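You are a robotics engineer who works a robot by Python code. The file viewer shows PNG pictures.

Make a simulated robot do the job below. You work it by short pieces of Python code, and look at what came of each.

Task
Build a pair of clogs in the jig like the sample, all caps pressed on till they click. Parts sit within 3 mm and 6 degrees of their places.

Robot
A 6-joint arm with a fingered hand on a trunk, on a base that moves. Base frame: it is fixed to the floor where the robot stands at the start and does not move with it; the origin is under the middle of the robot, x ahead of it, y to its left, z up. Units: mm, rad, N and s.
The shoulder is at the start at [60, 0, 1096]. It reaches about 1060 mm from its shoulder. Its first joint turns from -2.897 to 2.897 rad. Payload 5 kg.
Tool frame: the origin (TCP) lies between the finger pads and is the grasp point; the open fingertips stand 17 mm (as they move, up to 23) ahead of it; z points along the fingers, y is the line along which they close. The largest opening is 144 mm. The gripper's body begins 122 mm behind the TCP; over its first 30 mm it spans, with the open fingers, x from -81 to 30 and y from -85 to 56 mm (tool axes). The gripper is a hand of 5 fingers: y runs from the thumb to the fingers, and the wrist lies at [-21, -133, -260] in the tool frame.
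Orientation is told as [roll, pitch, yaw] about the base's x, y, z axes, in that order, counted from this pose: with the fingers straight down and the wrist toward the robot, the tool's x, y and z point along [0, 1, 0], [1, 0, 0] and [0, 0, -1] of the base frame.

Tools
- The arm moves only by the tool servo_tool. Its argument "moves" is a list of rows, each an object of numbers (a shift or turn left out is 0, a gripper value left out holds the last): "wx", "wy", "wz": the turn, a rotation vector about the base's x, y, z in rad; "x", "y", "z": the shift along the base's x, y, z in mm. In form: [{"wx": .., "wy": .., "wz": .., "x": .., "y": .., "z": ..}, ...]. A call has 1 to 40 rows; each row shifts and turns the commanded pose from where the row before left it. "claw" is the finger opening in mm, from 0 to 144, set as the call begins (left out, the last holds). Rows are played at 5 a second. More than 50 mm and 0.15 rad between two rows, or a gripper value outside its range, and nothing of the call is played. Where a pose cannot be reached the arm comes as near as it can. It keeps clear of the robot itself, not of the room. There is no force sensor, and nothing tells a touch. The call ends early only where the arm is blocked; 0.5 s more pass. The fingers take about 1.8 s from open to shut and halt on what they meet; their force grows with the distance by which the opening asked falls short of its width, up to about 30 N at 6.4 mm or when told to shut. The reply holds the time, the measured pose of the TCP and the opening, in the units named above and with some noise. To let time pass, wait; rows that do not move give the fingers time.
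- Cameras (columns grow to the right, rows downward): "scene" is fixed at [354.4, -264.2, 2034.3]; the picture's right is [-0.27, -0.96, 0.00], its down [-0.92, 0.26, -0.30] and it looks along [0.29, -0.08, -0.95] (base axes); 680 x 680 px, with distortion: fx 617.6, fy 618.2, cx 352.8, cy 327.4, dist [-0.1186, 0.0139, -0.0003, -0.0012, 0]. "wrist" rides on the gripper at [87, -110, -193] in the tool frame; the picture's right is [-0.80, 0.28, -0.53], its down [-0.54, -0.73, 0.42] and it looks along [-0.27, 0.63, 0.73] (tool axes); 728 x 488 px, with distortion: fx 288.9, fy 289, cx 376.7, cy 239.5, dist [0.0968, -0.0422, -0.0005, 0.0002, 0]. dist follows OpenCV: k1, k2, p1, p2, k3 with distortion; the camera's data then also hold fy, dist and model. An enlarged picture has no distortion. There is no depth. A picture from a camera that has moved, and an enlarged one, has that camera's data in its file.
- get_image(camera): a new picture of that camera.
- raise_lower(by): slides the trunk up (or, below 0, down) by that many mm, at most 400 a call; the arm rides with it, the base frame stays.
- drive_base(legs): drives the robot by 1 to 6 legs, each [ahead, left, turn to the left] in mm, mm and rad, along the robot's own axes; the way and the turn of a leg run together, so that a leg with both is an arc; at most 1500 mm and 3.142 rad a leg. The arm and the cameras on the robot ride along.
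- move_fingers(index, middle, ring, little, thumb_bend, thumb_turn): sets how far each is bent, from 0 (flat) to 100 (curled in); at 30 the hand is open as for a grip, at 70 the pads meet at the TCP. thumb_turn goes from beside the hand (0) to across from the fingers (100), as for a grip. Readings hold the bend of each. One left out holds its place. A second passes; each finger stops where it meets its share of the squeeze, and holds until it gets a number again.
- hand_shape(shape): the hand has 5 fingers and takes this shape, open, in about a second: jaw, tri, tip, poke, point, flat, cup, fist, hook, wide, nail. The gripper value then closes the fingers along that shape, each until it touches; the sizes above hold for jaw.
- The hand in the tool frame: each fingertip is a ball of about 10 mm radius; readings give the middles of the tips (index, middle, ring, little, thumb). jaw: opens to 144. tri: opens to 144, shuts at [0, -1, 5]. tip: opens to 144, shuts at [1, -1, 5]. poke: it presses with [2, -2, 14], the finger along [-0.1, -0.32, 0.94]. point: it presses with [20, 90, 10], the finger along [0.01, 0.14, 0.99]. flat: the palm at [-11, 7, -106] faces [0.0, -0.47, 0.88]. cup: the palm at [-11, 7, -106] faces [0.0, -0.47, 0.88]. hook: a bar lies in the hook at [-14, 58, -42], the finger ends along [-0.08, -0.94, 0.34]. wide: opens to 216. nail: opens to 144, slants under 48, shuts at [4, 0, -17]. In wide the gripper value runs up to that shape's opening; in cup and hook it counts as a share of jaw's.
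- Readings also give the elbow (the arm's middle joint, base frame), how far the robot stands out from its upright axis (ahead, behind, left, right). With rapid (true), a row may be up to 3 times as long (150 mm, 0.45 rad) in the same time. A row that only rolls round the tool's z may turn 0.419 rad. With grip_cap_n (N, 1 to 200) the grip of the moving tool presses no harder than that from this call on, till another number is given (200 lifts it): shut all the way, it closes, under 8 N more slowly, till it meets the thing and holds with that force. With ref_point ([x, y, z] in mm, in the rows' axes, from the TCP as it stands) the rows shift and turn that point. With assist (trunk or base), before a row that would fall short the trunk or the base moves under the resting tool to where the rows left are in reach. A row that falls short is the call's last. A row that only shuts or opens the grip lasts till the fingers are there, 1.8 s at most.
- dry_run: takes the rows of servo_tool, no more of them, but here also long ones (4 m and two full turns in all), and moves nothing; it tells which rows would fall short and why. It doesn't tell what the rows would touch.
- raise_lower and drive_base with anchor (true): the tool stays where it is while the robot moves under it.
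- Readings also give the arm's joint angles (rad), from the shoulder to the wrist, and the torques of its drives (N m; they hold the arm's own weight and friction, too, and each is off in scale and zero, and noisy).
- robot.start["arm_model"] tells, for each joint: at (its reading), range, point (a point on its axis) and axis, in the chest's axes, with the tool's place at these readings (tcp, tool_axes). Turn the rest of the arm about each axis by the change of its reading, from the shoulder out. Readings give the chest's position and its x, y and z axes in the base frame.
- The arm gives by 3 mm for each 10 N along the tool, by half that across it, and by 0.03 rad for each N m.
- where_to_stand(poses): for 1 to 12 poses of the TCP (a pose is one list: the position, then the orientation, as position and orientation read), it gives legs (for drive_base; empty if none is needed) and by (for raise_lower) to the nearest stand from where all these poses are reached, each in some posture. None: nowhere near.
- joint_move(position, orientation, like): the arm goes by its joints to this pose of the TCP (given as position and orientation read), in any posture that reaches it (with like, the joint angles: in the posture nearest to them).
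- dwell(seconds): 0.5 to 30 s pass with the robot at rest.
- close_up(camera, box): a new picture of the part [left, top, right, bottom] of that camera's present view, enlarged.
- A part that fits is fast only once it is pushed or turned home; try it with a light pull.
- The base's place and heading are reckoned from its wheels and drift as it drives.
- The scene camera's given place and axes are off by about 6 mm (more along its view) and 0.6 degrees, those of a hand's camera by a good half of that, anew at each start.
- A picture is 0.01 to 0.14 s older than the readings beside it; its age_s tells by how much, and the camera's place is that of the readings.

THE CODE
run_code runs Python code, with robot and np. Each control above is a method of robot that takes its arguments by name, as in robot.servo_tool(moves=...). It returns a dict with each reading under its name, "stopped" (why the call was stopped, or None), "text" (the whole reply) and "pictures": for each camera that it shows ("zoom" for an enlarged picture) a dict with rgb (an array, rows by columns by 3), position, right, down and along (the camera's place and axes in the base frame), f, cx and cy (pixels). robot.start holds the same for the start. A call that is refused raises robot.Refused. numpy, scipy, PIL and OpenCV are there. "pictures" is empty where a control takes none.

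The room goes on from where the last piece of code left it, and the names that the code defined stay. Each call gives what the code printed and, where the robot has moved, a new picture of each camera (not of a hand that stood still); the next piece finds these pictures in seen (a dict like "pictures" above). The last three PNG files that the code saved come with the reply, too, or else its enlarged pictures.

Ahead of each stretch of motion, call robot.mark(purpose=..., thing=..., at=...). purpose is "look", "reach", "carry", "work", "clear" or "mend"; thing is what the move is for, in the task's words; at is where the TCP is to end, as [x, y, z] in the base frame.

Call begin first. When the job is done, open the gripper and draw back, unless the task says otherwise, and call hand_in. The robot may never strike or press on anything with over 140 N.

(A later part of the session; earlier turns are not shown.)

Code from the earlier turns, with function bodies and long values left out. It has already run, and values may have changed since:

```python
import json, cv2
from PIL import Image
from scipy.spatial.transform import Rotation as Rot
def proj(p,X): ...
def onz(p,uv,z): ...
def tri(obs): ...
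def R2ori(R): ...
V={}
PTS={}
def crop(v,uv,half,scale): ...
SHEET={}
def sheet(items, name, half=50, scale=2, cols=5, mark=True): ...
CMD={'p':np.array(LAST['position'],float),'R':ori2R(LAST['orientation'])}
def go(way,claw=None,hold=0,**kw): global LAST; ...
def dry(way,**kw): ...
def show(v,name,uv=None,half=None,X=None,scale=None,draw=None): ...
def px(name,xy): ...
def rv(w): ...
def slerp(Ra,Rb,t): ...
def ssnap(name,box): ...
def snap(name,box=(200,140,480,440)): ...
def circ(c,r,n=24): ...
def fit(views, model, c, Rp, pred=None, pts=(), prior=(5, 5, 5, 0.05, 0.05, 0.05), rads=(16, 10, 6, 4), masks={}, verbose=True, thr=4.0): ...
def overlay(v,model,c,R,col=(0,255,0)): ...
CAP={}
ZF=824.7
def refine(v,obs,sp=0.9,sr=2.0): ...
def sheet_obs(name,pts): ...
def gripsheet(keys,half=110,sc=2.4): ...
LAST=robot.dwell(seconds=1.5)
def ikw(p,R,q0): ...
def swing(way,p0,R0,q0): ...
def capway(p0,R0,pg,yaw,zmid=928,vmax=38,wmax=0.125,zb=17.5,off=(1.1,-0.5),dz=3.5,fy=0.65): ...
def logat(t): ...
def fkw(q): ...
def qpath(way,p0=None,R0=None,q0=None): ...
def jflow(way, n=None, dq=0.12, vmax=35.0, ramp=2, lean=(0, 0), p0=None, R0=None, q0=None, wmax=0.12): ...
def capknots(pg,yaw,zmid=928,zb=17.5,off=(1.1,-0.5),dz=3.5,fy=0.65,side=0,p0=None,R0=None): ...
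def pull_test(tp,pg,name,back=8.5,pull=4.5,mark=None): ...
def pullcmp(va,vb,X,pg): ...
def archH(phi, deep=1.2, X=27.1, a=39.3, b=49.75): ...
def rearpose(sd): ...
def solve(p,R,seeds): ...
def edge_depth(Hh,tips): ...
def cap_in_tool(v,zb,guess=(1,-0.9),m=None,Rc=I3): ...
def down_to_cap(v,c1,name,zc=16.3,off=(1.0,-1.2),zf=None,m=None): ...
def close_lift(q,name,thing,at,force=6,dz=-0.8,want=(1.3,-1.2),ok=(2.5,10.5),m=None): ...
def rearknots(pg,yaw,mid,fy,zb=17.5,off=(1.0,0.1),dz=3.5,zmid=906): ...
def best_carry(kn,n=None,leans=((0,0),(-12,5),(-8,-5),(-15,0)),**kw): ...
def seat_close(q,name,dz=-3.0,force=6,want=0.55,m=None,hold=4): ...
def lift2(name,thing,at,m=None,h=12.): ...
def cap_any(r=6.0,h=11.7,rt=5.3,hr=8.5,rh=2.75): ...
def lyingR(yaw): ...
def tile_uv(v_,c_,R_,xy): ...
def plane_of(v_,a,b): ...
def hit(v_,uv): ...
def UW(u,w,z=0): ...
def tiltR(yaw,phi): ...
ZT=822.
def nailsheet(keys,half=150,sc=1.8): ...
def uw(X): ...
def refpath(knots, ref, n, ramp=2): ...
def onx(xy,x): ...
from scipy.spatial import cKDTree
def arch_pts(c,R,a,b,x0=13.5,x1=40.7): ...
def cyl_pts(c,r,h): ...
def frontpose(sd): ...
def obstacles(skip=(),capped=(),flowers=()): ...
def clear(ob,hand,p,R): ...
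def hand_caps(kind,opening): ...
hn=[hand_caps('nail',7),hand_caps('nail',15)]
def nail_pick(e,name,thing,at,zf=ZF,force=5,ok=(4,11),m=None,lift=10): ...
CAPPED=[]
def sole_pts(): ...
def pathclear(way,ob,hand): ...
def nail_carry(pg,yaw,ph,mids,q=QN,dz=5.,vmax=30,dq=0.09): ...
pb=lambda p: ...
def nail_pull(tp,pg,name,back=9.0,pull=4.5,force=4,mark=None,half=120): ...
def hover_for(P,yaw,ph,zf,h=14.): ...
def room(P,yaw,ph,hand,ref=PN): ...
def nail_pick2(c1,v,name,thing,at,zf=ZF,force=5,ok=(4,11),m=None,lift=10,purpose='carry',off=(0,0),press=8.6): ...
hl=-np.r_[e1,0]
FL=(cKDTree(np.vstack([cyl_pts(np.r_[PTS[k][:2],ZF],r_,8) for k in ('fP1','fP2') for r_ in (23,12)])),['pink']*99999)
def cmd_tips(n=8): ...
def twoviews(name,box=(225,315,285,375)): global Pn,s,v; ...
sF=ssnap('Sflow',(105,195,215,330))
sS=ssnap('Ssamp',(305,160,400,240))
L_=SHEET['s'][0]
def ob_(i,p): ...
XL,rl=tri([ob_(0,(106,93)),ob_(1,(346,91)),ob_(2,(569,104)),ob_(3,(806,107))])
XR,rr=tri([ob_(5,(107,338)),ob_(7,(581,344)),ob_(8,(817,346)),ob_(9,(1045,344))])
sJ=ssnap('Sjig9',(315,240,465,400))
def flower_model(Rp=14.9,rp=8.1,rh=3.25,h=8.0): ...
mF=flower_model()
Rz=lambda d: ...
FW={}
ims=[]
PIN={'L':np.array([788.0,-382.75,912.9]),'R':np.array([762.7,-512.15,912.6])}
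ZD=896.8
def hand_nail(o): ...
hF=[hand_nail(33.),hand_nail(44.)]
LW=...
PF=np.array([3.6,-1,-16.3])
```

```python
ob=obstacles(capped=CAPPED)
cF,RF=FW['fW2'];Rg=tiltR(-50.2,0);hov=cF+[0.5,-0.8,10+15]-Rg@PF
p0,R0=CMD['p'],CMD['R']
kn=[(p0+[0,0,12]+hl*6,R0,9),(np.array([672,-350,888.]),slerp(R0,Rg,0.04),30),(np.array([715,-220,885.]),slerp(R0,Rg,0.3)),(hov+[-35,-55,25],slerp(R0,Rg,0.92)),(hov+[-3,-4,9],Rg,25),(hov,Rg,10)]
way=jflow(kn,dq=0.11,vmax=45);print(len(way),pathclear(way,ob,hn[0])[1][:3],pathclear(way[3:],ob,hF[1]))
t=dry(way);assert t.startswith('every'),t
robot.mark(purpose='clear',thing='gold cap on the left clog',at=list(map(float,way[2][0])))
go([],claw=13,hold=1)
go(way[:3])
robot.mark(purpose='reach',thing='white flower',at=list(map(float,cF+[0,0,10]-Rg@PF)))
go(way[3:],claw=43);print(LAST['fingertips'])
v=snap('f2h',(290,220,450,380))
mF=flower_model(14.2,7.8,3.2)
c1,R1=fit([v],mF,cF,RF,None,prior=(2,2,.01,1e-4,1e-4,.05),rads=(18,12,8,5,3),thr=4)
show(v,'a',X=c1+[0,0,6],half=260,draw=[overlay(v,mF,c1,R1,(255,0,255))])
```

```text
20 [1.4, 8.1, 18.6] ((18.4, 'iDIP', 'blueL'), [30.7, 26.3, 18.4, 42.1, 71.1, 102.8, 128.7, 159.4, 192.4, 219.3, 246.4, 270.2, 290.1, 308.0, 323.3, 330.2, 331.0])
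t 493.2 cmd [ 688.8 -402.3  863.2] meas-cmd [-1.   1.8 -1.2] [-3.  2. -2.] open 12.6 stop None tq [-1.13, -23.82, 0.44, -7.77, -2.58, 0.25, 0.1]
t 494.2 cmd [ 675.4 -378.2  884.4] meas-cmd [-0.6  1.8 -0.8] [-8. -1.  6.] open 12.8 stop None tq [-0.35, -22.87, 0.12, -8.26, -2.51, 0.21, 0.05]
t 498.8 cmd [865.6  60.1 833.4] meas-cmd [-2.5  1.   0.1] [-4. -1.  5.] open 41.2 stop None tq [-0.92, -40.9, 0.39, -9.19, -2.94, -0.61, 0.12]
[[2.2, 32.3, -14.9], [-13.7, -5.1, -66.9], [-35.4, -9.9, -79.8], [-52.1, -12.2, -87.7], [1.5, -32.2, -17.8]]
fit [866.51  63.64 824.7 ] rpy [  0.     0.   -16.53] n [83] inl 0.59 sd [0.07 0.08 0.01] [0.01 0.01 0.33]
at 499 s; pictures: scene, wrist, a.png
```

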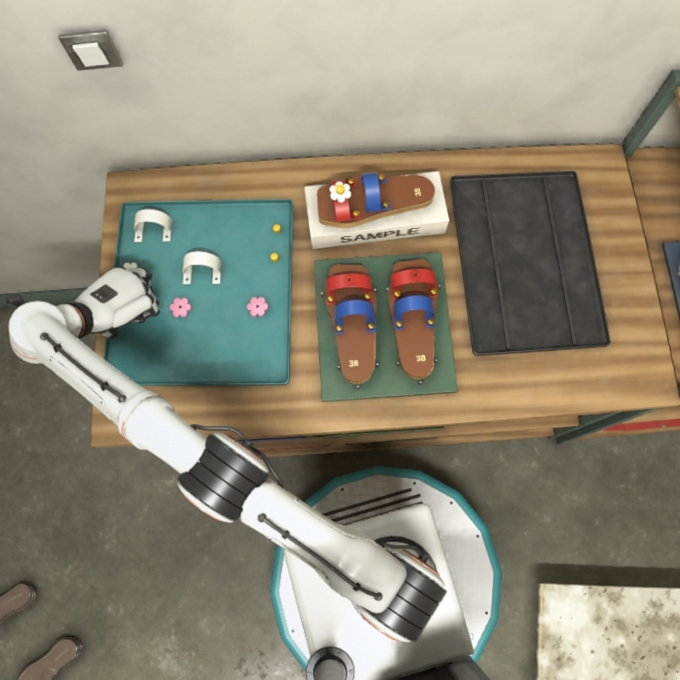

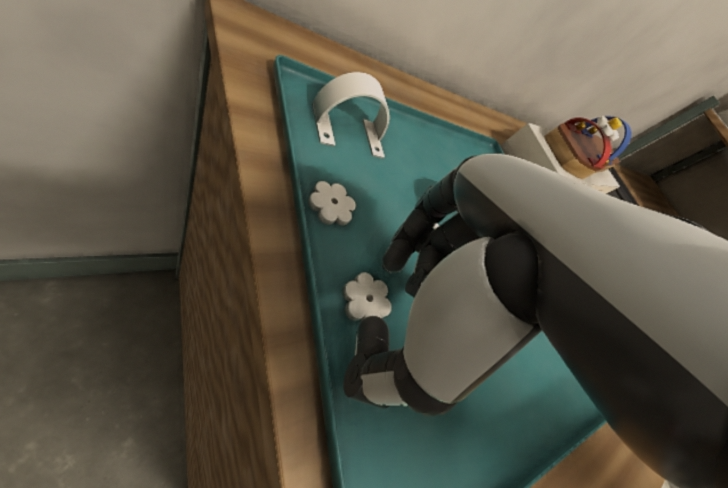

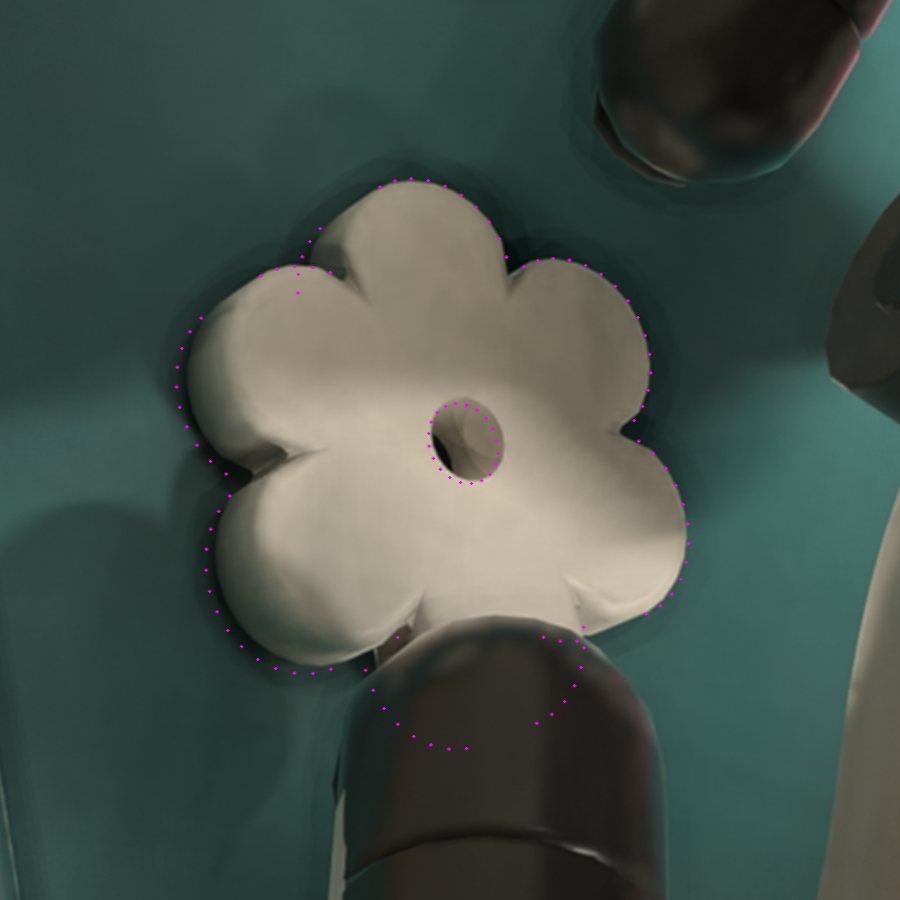

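```python
def flower_model(Rp=14.2,rp=7.8,rh=3.3,h=8.2,fr=2.5):
    L=[]
    for k in range(6):
        a=k*np.pi/3;t=a+np.linspace(-1.35,1.35,15)
        L.append((np.c_[Rp*np.cos(a)+rp*np.cos(t),Rp*np.sin(a)+rp*np.sin(t),0*t],np.c_[-np.sin(t),np.cos(t),0*t],np.c_[np.cos(t),np.sin(t),0*t]))
    P,T,N=[np.vstack([l[i] for l in L]) for i in range(3)];hole=circ([0,0,h],rh,28)
    def m(v,c,R):
        cam=R.T@(v['position']-c);d=cam-P;al=np.arctan2(-(d*N).sum(1),d[:,2])
        Q=P+N*(fr*(np.cos(al)-1))[:,None];Q[:,2]=np.where(al>0,h-fr,fr)+fr*np.sin(al)
        k=np.abs(al)>0.06
        return np.vstack([Q[k],hole[0]]),np.vstack([T[k],hole[1]])
    return m
best=[]
for Rp,rp in ((14.2,7.8),(13.8,8.0),(14.6,7.4),(14.0,7.8),(14.4,7.6),(14.5,7.8)):
    m=flower_model(Rp,rp);print(Rp,rp,end=' ');fit([v],m,c1,R1,None,prior=(2,2,.01,1e-4,1e-4,.05),rads=(8,5,3),thr=4)
mF=flower_model(14.2,7.8)
c1,R1=fit([v],mF,c1,R1,None,prior=(2,2,.01,1e-4,1e-4,.05),rads=(8,5,3),thr=4)
fit([sF],mF,cF,RF,None,prior=(2,2,.01,1e-4,1e-4,.1),rads=(10,6,4),thr=4);fit([sF],mF,*FW['fW1'],None,prior=(2,2,.01,1e-4,1e-4,.1),rads=(10,6,4),thr=4)
N_=np.array([onz(v,px('a',p),ZF+7.3) for p in ((509,280),(621,432),(575,585),(415,600),(290,458),(358,290))]);d=N_-N_.mean(0);print(N_.mean(0),(np.degrees(np.arctan2(d[:,1],d[:,0]))+90)%60-90,np.linalg.norm(d,axis=1))
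show(v,'a',X=c1+[0,0,6],half=260,draw=[overlay(v,mF,c1,R1,(255,0,255))])
print(v['tR'].T@(c1-v['tp']),np.degrees(R2ori(v['tR'])))
```

```text
14.2 7.8 fit [866.67  63.27 824.7 ] rpy [  0.     0.   -16.38] n [88] inl 0.66 sd [0.06 0.07 0.01] [0.01 0.01 0.41]
13.8 8.0 fit [866.74  63.27 824.7 ] rpy [  0.    -0.   -17.26] n [83] inl 0.61 sd [0.07 0.08 0.01] [0.01 0.01 0.41]
14.6 7.4 fit [866.68  63.22 824.7 ] rpy [ -0.     0.   -14.94] n [81] inl 0.72 sd [0.06 0.07 0.01] [0.01 0.01 0.38]
14.0 7.8 fit [866.69  63.3  824.7 ] rpy [  0.     0.   -15.57] n [73] inl 0.73 sd [0.06 0.08 0.01] [0.01 0.01 0.43]
14.4 7.6 fit [866.67  63.22 824.7 ] rpy [  0.     0.   -15.27] n [84] inl 0.69 sd [0.06 0.07 0.01] [0.01 0.01 0.38]
14.5 7.8 fit [866.67  63.12 824.7 ] rpy [ -0.     0.   -16.67] n [99] inl 0.77 sd [0.05 0.06 0.01] [0.01 0.01 0.33]
fit [866.67  63.27 824.7 ] rpy [  0.     0.   -16.38] n [88] inl 0.66 sd [0.06 0.07 0.01] [0.01 0.01 0.41]
fit [867.27  63.96 824.7 ] rpy [  0.    -0.   -16.99] n [110] inl 0.84 sd [0.08 0.08 0.01] [0.01 0.01 0.48]
fit [956.92  54.74 824.7 ] rpy [ 0.   -0.   15.35] n [112] inl 0.79 sd [0.09 0.08 0.01] [0.01 0.01 0.5 ]
[866.82  62.88 832.  ] [-46.55 -48.02 -44.6  -47.58 -44.64 -46.6 ] [14.82 15.34 14.46 14.11 15.96 14.38]
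[4.54 0.16 8.09] [ -0.19  -0.17 -49.97]
at 499 s; pictures: a.png
```

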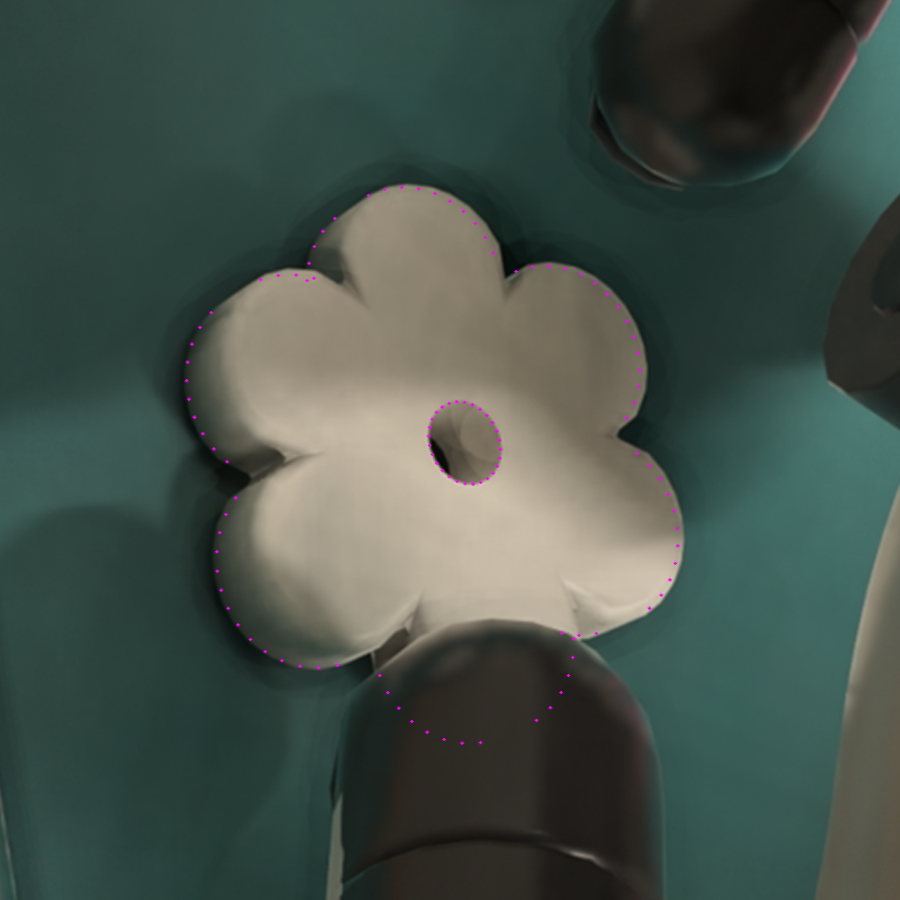

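```python
mF=flower_model(14.5,7.8)
Rg=tiltR(-46.7,0);e=v['tR'].T@(c1-v['tp']);cw=CMD['p']+CMD['R']@e;G=cw-Rg@[2.7,0.6,0];G[2]=817.3
r=go([(G+[0,0,10],Rg,5),(G+[0,0,3],None,3),(G,None,1.5)])
va=snap('f2a',(290,220,450,380))
r=go([],claw=0,grip_cap_n=5,hold=5);print(r['fingertips'][0],r['fingertips'][4])
vb=snap('f2b',(290,220,450,380))
def flowersheet(keys,half=230,sc=1.2):
    ims=[]
    for k in keys:
        v_=V[k];u=proj(v_,v_['tp']+v_['tR']@[3,0,-13])[0];im=crop(v_,u,half,sc);im=(255*(im/255.)**0.8).astype(np.uint8).copy()
        for x in range(26,im.shape[1],50): im[::6,x]=(0,255,255);im[x,::6]=(0,255,255)
        cv2.putText(im,k,(5,18),0,0.6,(255,255,0),1);ims.append(im)
    while len(ims)%2: ims.append(ims[0]*0)
    Image.fromarray(np.vstack([np.hstack(ims[i:i+2]) for i in range(0,len(ims),2)])).save('cmp.png')
flowersheet(['f2a','f2b'])
```

```text
t 500.5 cmd [866.8  61.4 817.3] meas-cmd [-1.1  1.7  0.7] [-0. -3. -1.] open 41.3 stop None tq [-1.31, -38.56, 0.03, -7.08, -2.39, -0.28, -0.04]
t 502.0 cmd [866.8  61.4 817.3] meas-cmd [-1.6  0.4  1.3] [ 1. -1. -1.] open 38.0 stop None tq [-1.67, -38.43, 0.6, -8.78, -2.28, -0.33, 0.0]
[4.0, 29.5, -17.5] [2.1, -29.0, -17.8]
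at 502 s; pictures: scene, wrist, cmp.png
```

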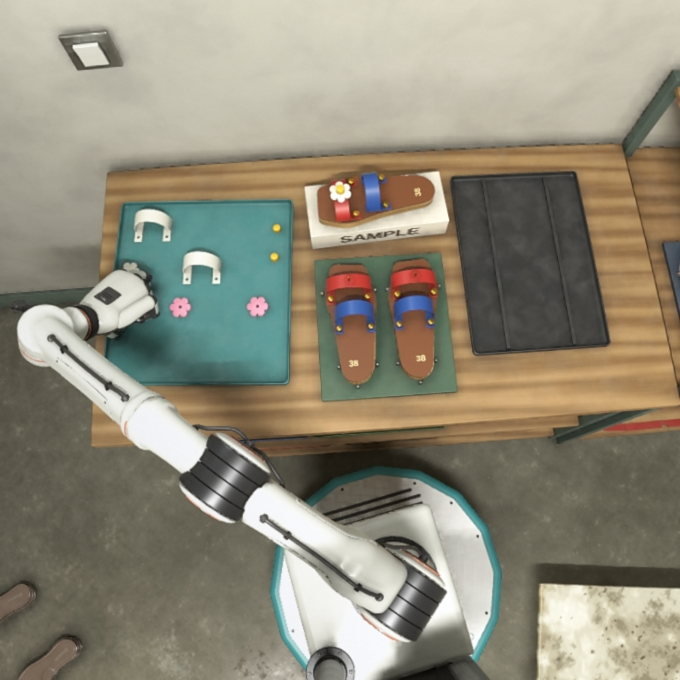

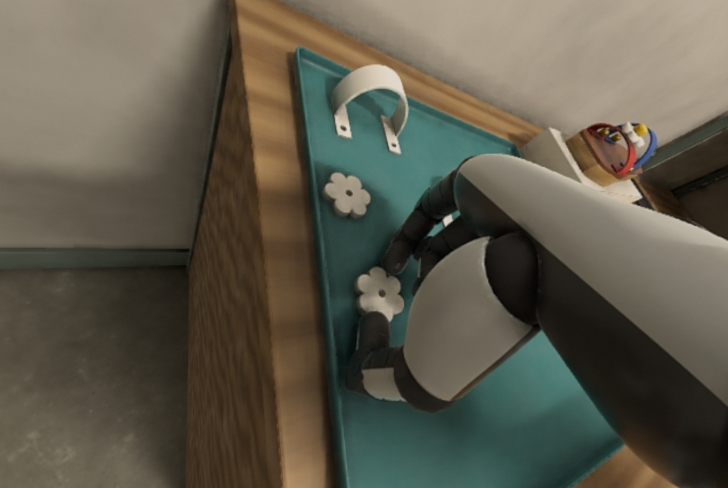

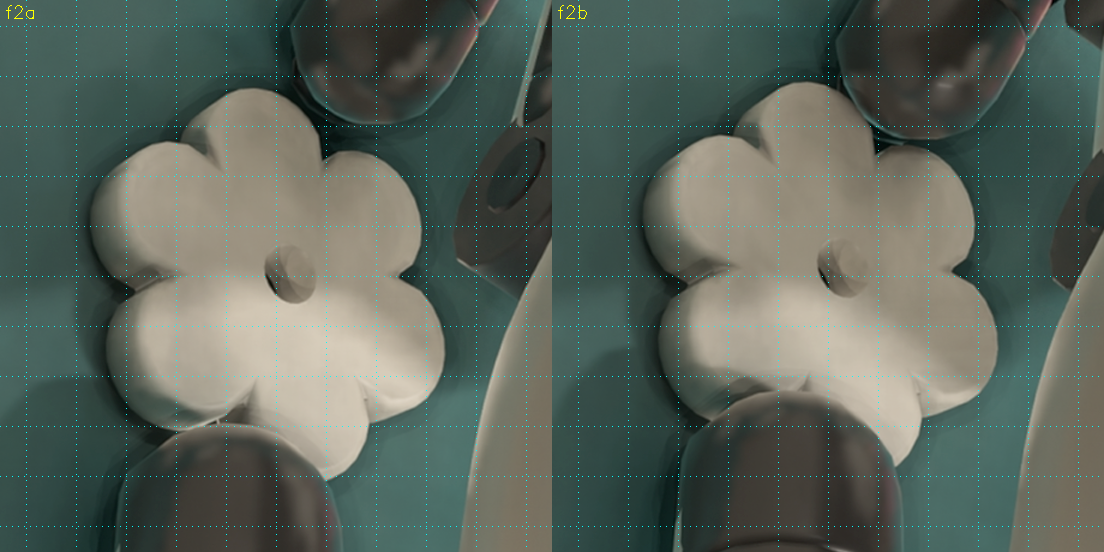

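```python
robot.mark(purpose='carry',thing='white flower for the right clog',at=list(map(float,np.r_[PIN['R'][:2],ZD-6.3])))
r=go([(CMD['p']+[0,0,12],None,6)]);print(r['fingertips'][0],r['fingertips'][4])
vc=snap('f2c',(290,220,450,380));flowersheet(['f2b','f2c'])
def flower_in_tool(v,zb=-6.3,c0=(2.7,1.0),tilt=1e-4,zs=.01):
    c=v['tp']+v['tR']@[c0[0],c0[1],zb];yaw=np.degrees(R2ori(v['tR'])[2])
    c,R=fit([v],mF,c,Rz(yaw+30),None,prior=(2,2,zs,tilt,tilt,.05),rads=(18,12,8,5,3),thr=4,verbose=False)
    return v['tR'].T@(c-v['tp']),Rot.from_matrix(Rz(-yaw-30)@R).as_euler('xyz',degrees=True),c,R
for k in ('f2a','f2b','f2c'):
    a=flower_in_tool(V[k]);b=flower_in_tool(V[k],tilt=.1,zs=3);print(k,a[0].round(2),a[1].round(1),b[0].round(2),b[1].round(1))
```

```text
t 502.8 cmd [866.8  61.4 829.3] meas-cmd [-0.8  0.1  0. ] [ 2.  1. -1.] open 37.4 stop None tq [-1.29, -41.09, 0.59, -10.19, -3.03, -0.44, 0.02]
[3.5, 27.7, -17.0] [2.3, -29.0, -18.1]
f2a [ 2.11  0.37 -6.3 ] [-0.  -0.   0.2] [ 1.63  0.97 -5.53] [-1.5 -0.4  0.1]
f2b [ 2.28  1.03 -6.3 ] [-0. -0. -0.] [ 2.02  1.32 -6.1 ] [-1.6 -0.2  0.2]
f2c [ 3.56 -0.93 -6.3 ] [-0.  -0.  -1.7] [ 2.47  0.97 -4.71] [-4.1 -3.9 -0.8]
at 503 s; pictures: scene, wrist, cmp.png
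```

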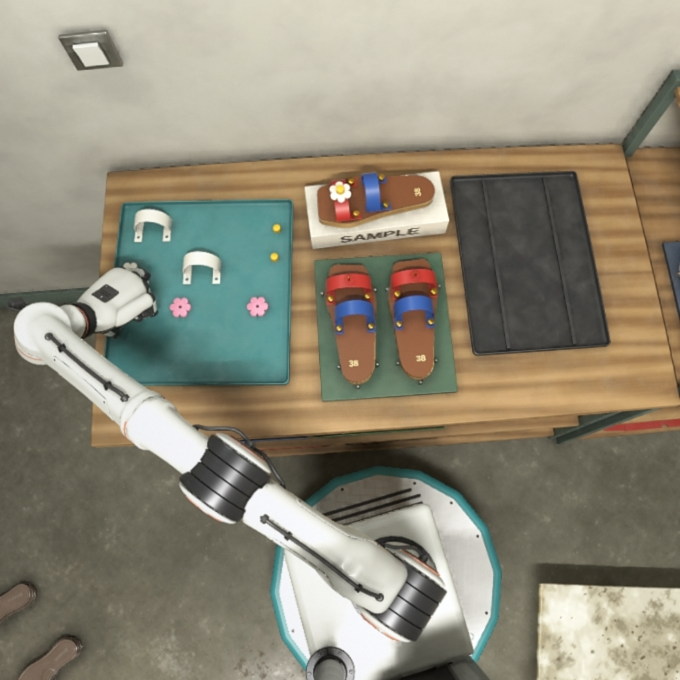

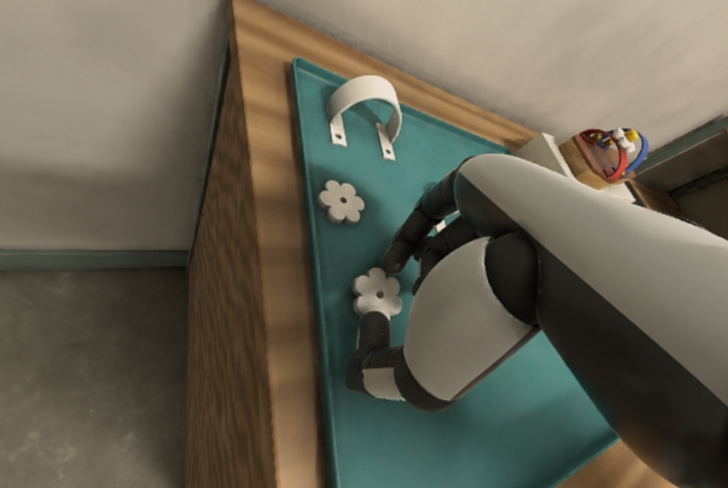

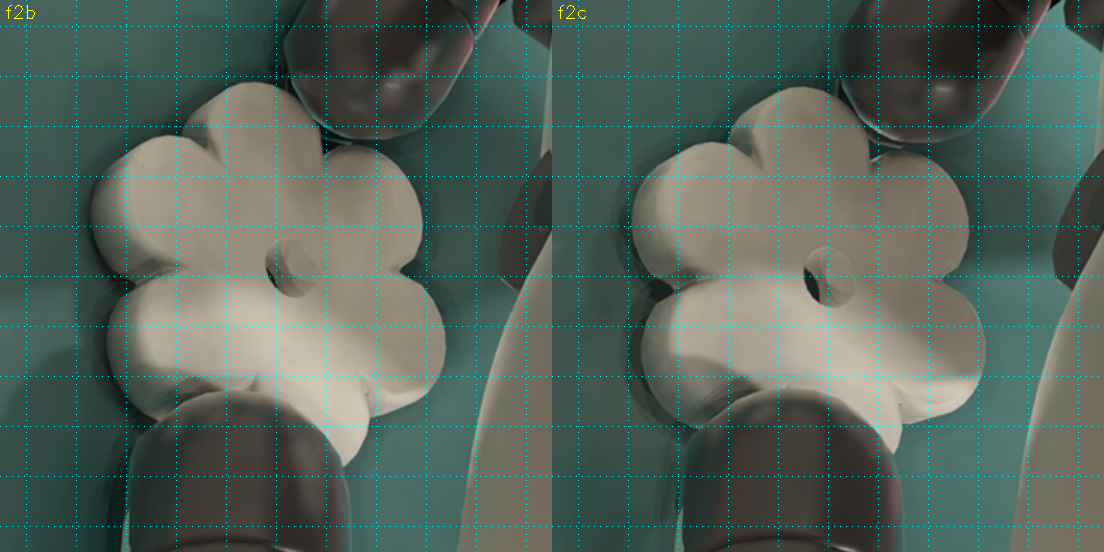

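```python
r=go([],hold=4);print(r['fingertips'][0],r['fingertips'][4])
vd=snap('f2d',(290,220,450,380));flowersheet(['f2c','f2d'])
a=flower_in_tool(vd,zb=-4.5);b=flower_in_tool(vd,tilt=.1,zs=3);print(a[0].round(2),a[1].round(1),b[0].round(2),b[1].round(1))
```

```text
t 503.7 cmd [866.8  61.4 829.3] meas-cmd [-1.1  0.4 -0.3] [ 2.  1. -1.] open 37.4 stop None tq [-1.54, -40.96, -0.08, -10.06, -2.94, -0.48, 0.02]
[3.5, 27.7, -17.0] [2.3, -29.0, -18.1]
[ 2.64  0.25 -4.5 ] [-0.  -0.  -0.2] [ 2.48  0.95 -4.74] [-4.1 -3.9 -0.8]
at 504 s; pictures: scene, wrist, cmp.png
```

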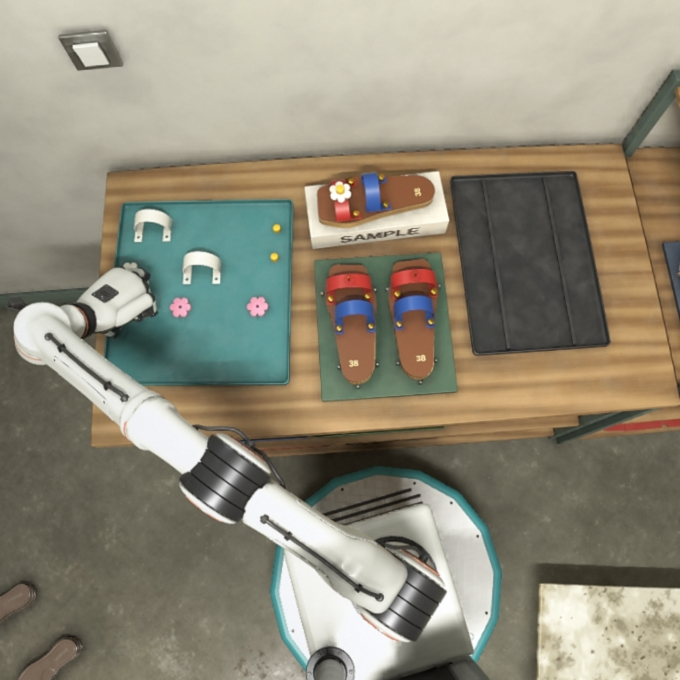

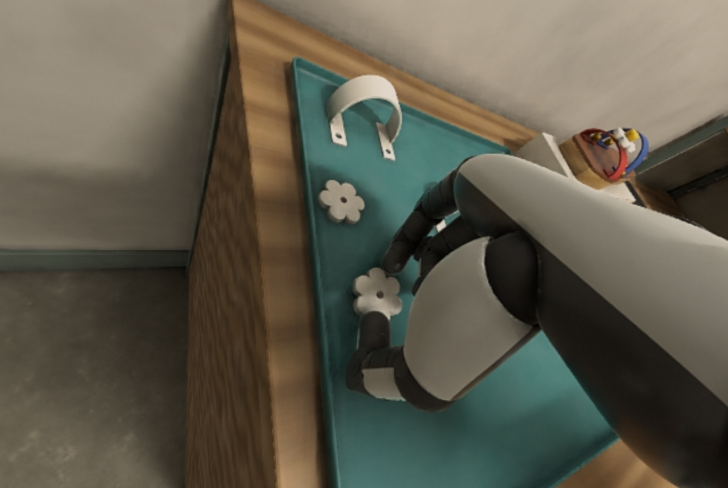

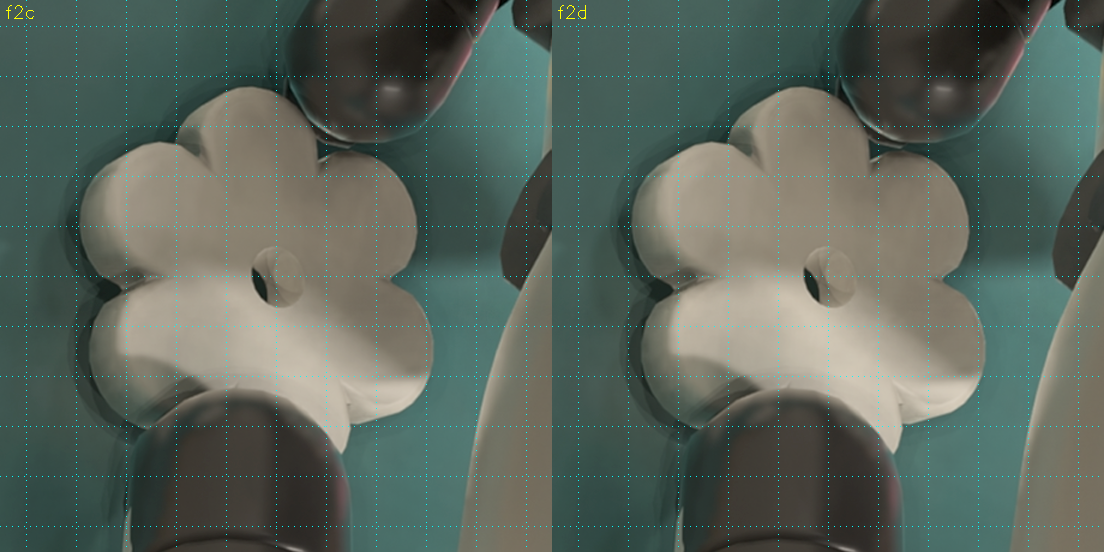

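```python
def held_flower(v):
    q_,eul,c,R=flower_in_tool(v,tilt=.1,zs=3);yaw=np.degrees(R2ori(v['tR'])[2])
    R=Rz(yaw+30)@Rot.from_euler('xyz',eul-[-1.5,-0.3,0],degrees=True).as_matrix();return q_,v['tR'].T@R
qf,Rft=held_flower(vd)
tR=Rz(-10.5-30)@Rft.T;print(np.degrees(R2ori(tR)))
tp=PIN['R']+[0.3,-0.9,5.8]-tR@qf
R0=CMD['R'];ob_f=obstacles(skip=('pinR',),capped=CAPPED)
kn=[(np.array([858,35,865.]),R0,25),(np.array([825,-90,910.]),slerp(R0,tR,0.3)),(np.array([785,-300,930.]),slerp(R0,tR,0.75)),(tp+[4,40,12],tR,36),(tp,tR,12)]
way=jflow(kn,dq=0.1,vmax=42);print(len(way),pathclear(way,ob_f,hF[0]),[round(w[0][2]) for w in way])
t=dry(way);assert t.startswith('every'),t
go(way);print(LAST['fingertips'])
v=snap('fr1',(130,100,460,488))
def pins_in(v,keys=('Ltoe','Lbo','Lbi','Lho','Lhi','Rtoe','Rbo','Rbi','Rho','Rhi','pinL','pinR')):
    out=[]
    for k in keys:
        u=proj(v,PTS[k])[0]
        if 30<u[0]<v['rgb'].shape[1]-30 and 30<u[1]<v['rgb'].shape[0]-30: out.append(k)
    return out
sheet([('fr1',k) for k in pins_in(v)],'s',half=40,scale=3,cols=4)
flowersheet(['f2d','fr1'])
```

```text
[  0.54   4.53 -69.64]
22 ((25.6, 'idist', 'pinL'), [329.3, 317.9, 301.7, 278.2, 251.7, 223.1, 193.7, 164.2, 135.4, 110.3, 83.7, 61.6, 38.6, 25.6, 28.0, 31.5, 34.1, 38.1, 34.9, 32.7, 30.1, 27.5]) [840, 858, 872, 885, 895, 904, 911, 916, 921, 925, 928, 930, 930, 930, 929, 928, 927, 926, 924, 921, 917, 914]
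t 509.0 cmd [ 760.3 -512.7  913.7] meas-cmd [-1.8  1.9 -0.8] [ 0. -4.  1.] open 37.3 stop None tq [-2.09, -26.22, 0.01, -9.94, -2.09, -0.76, 0.25]
[[3.5, 27.7, -17.0], [-12.5, -4.1, -80.1], [-35.8, -6.7, -89.1], [-51.8, -7.8, -99.2], [2.3, -29.0, -18.1]]
at 509 s; pictures: scene, wrist, s.png, cmp.png
```

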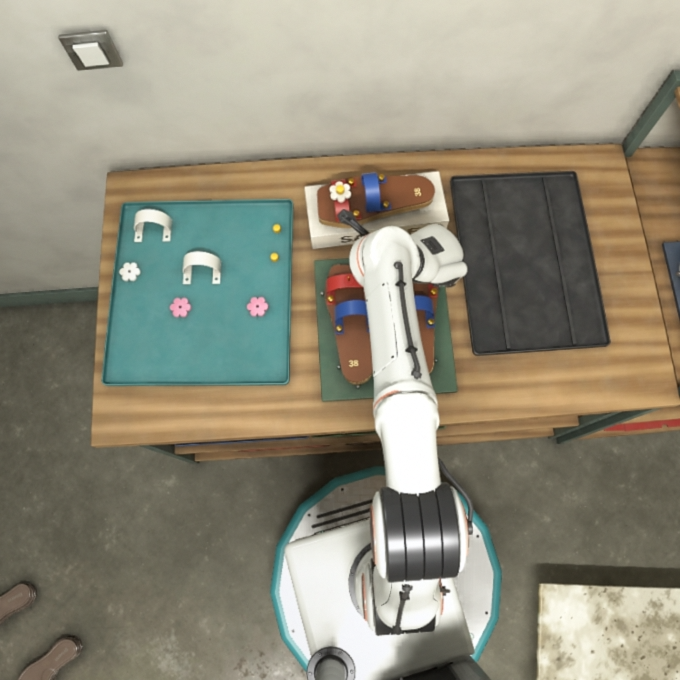

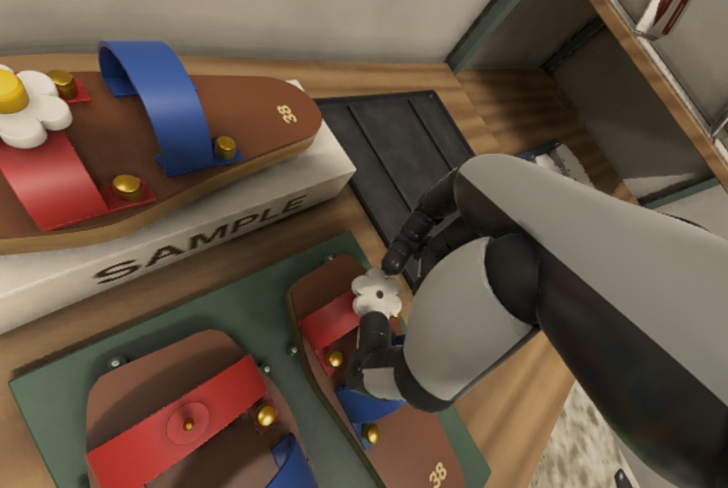

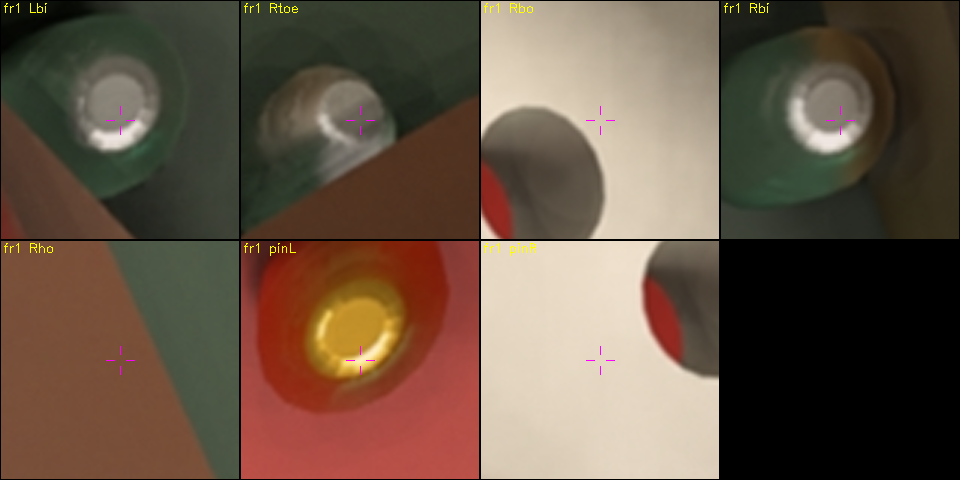

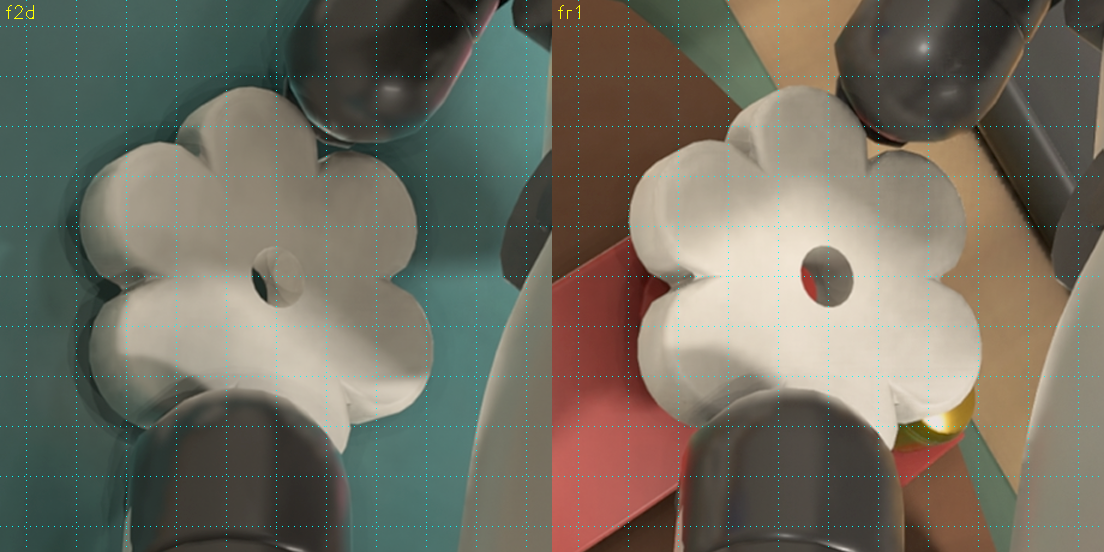

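```python
refine(v,sheet_obs('s',[(116,98),(355,103),(831,102),(355,325)]))
q2,Rft2=held_flower(v);cc=v['tp']+v['tR']@q2;print(q2,qf,cc-PIN['R'],Rot.from_matrix(v['tR']@Rft2).as_euler('xyz',degrees=True))
vs=snap('samp2',(0,20,260,240));Image.fromarray(vs['rgb']).resize((vs['rgb'].shape[1]*2//3,vs['rgb'].shape[0]*2//3)).save('a.png')
```

```text
view fr1 true-cmd [-0.36  2.72 -0.52] res 1.0
[ 2.83  1.1  -4.47] [ 2.48  0.95 -4.74] [0.31 1.83 5.01] [  0.26  -1.1  -40.44]
at 509 s; pictures: a.png
```

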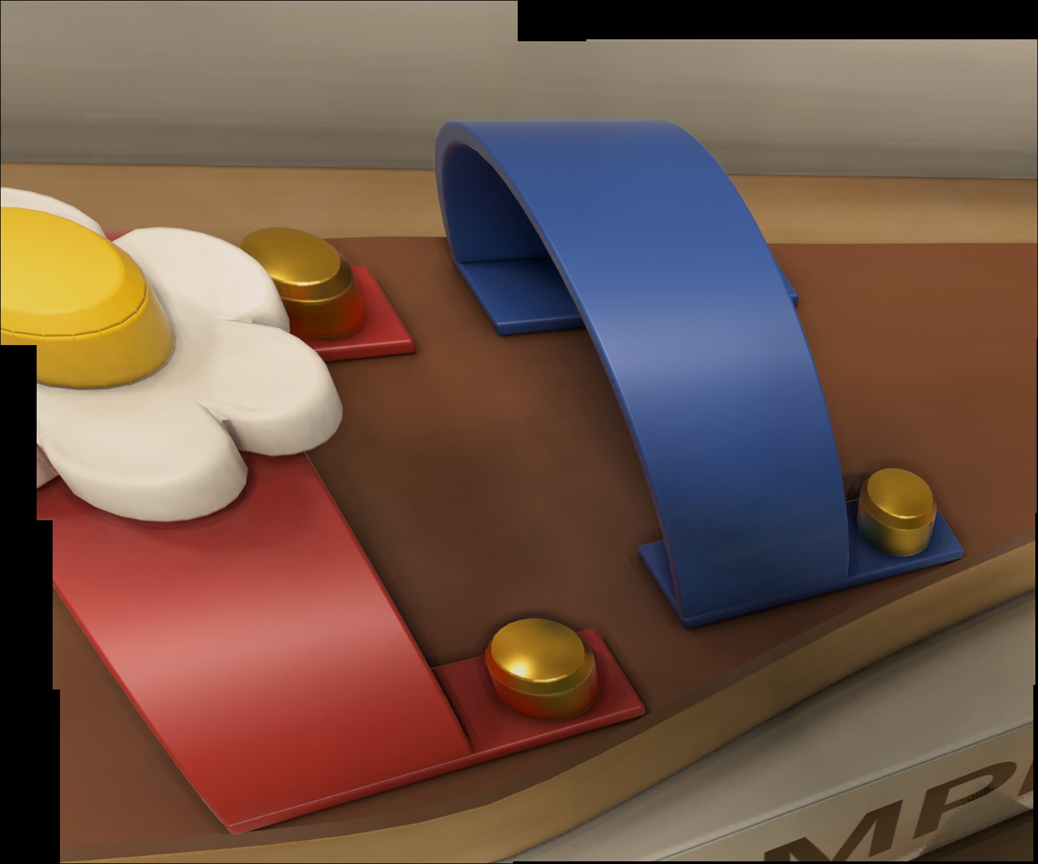

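```python
tp=CMD['p']-(cc-PIN['R'])
r=go([(tp+[0,0,2.0],None,2.5),(tp+[0,0,-7.5],None,2.2)]);print(r['fingertips'][0],r['fingertips'][4])
v=snap('fr2',(290,220,450,380));flowersheet(['fr1','fr2'])
```

```text
t 510.7 cmd [ 759.9 -514.5  901.2] meas-cmd [-1.2  0.3 -0.7] [ 0. -4.  1.] open 36.3 stop None tq [-1.3, -26.5, 0.36, -10.17, -2.14, -0.58, 0.09]
[2.5, 28.5, -16.2] [2.3, -27.3, -17.5]
at 511 s; pictures: scene, wrist, cmp.png
```

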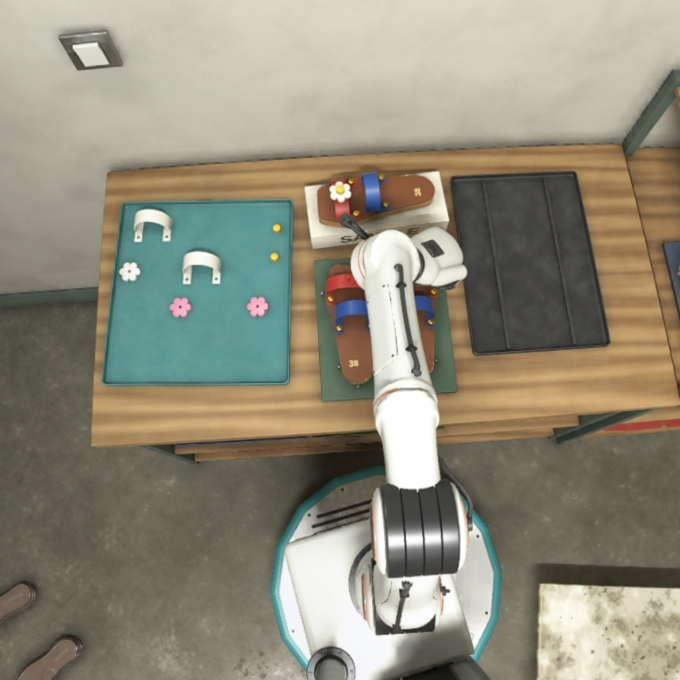

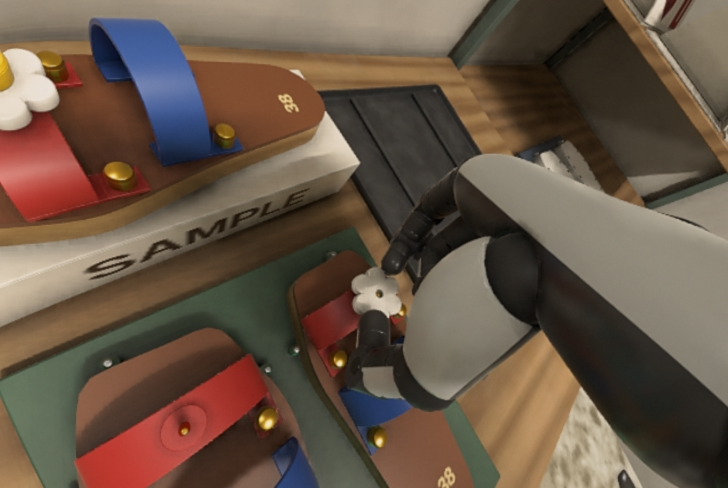

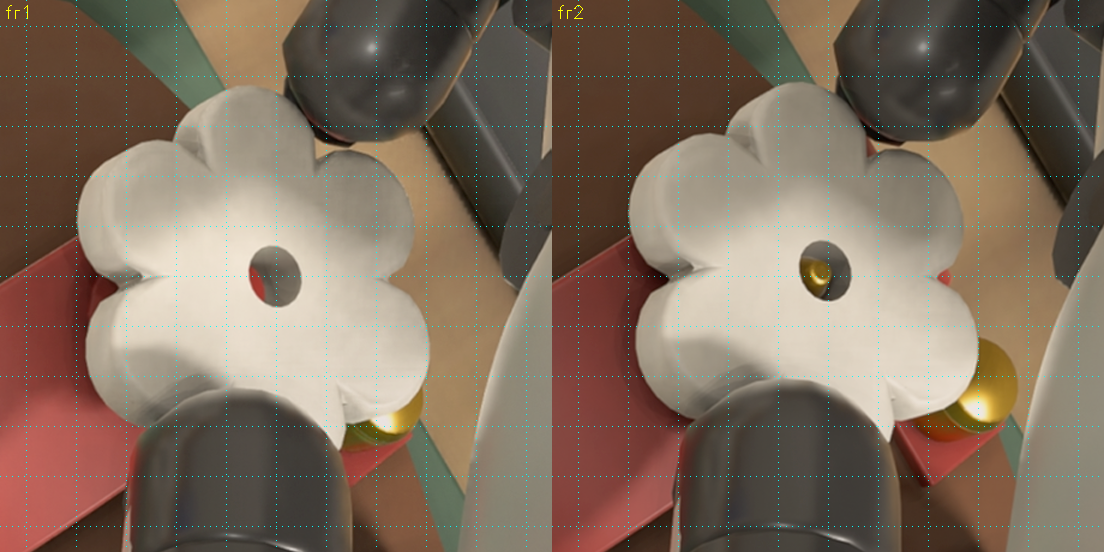

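```python
yh=CMD['R'][:,1].copy();yh[2]=0;tp=tp+yh*0.9
r=go([(tp+[0,0,-10],None,2.5),(tp+[0,0,-16.8],None,2.0)]);print(r['fingertips'][0],r['fingertips'][4])
v=snap('fr3',(130,100,460,488))
sheet([('fr3',k) for k in ('Lbi','Rtoe','Rbi','pinL')],'s',half=40,scale=3,cols=4)
flowersheet(['fr2','fr3'])
q2,Rft2=held_flower(v);cc=v['tp']+v['tR']@q2;print(q2,cc-PIN['R'],Rot.from_matrix(v['tR']@Rft2).as_euler('xyz',degrees=True))
```

```text
t 512.2 cmd [ 760.3 -515.3  891.9] meas-cmd [-0.9  1.7  0.4] [ 0. -4.  1.] open 36.3 stop None tq [-1.05, -25.79, -0.12, -8.83, -1.87, -0.58, 0.04]
[2.5, 28.5, -16.2] [2.3, -27.3, -17.5]
[ 2.93  1.68 -4.3 ] [  1.22  -2.92 -15.4 ] [  0.15   0.07 -41.99]
at 512 s; pictures: scene, wrist, s.png, cmp.png
```

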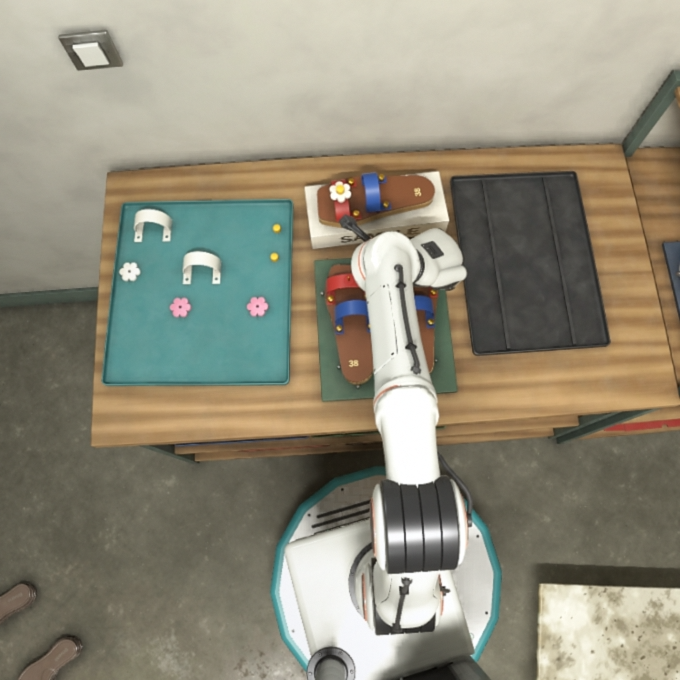

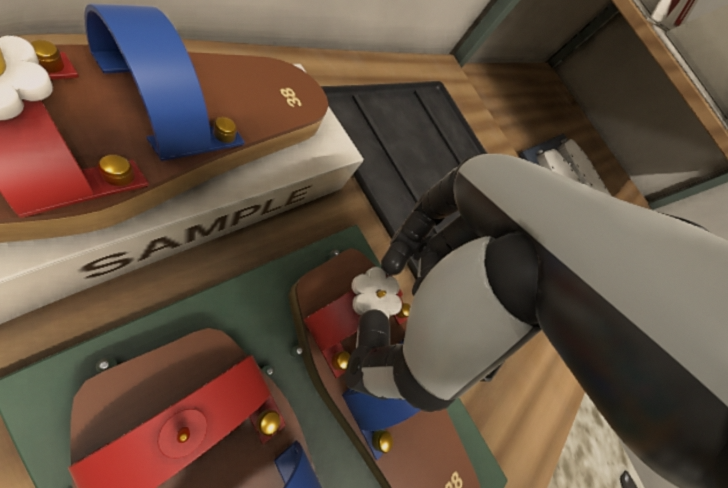

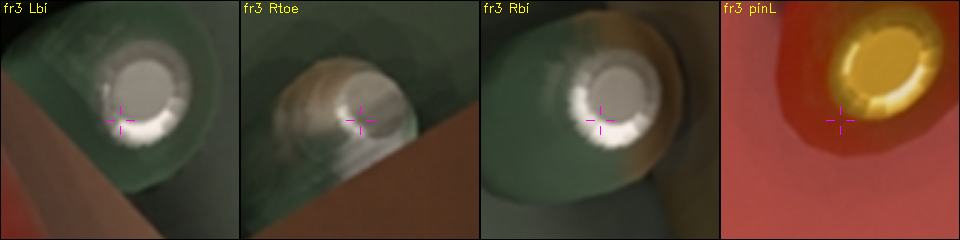

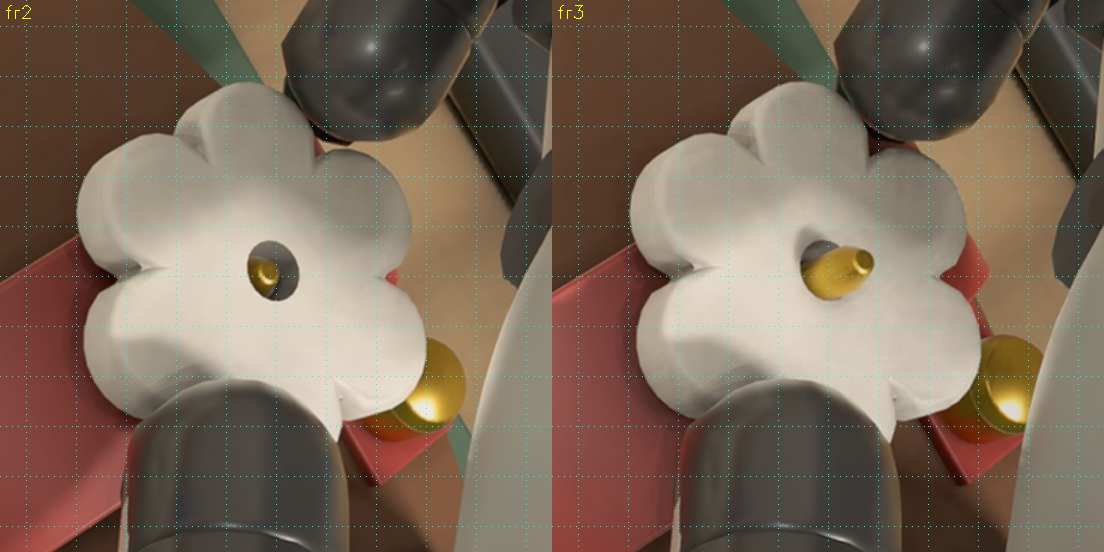

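```python
sY=ssnap('Syel',(255,160,365,280))
Image.fromarray(sY['rgb']).resize((sY['rgb'].shape[1]*3//2,sY['rgb'].shape[0]*3//2),Image.BICUBIC).save('a.png')
print(uw(CAP['y1']),uw(CAP['y2']),[k for k in V if k.startswith('ye')])
ims=[]
for k,c in (('ye1','y1'),('ye2','y2')):
    v_=V[k];print(k,v_['cam'],v_['position'].round(0),v_['rgb'].shape);ims.append(show(v_,None,X=CAP[c]-[0,0,6],half=90,scale=3))
Image.fromarray(np.hstack(ims)).save('b.png')
```

```text
[184.   18.3 838. ] [251.   15.7 838. ] ['ye1', 'ye2']
ye1 wrist [ 849. -251. 1038.] (498, 749, 3)
ye2 wrist [ 645. -188. 1050.] (460, 690, 3)
at 512 s; pictures: a.png, b.png
```

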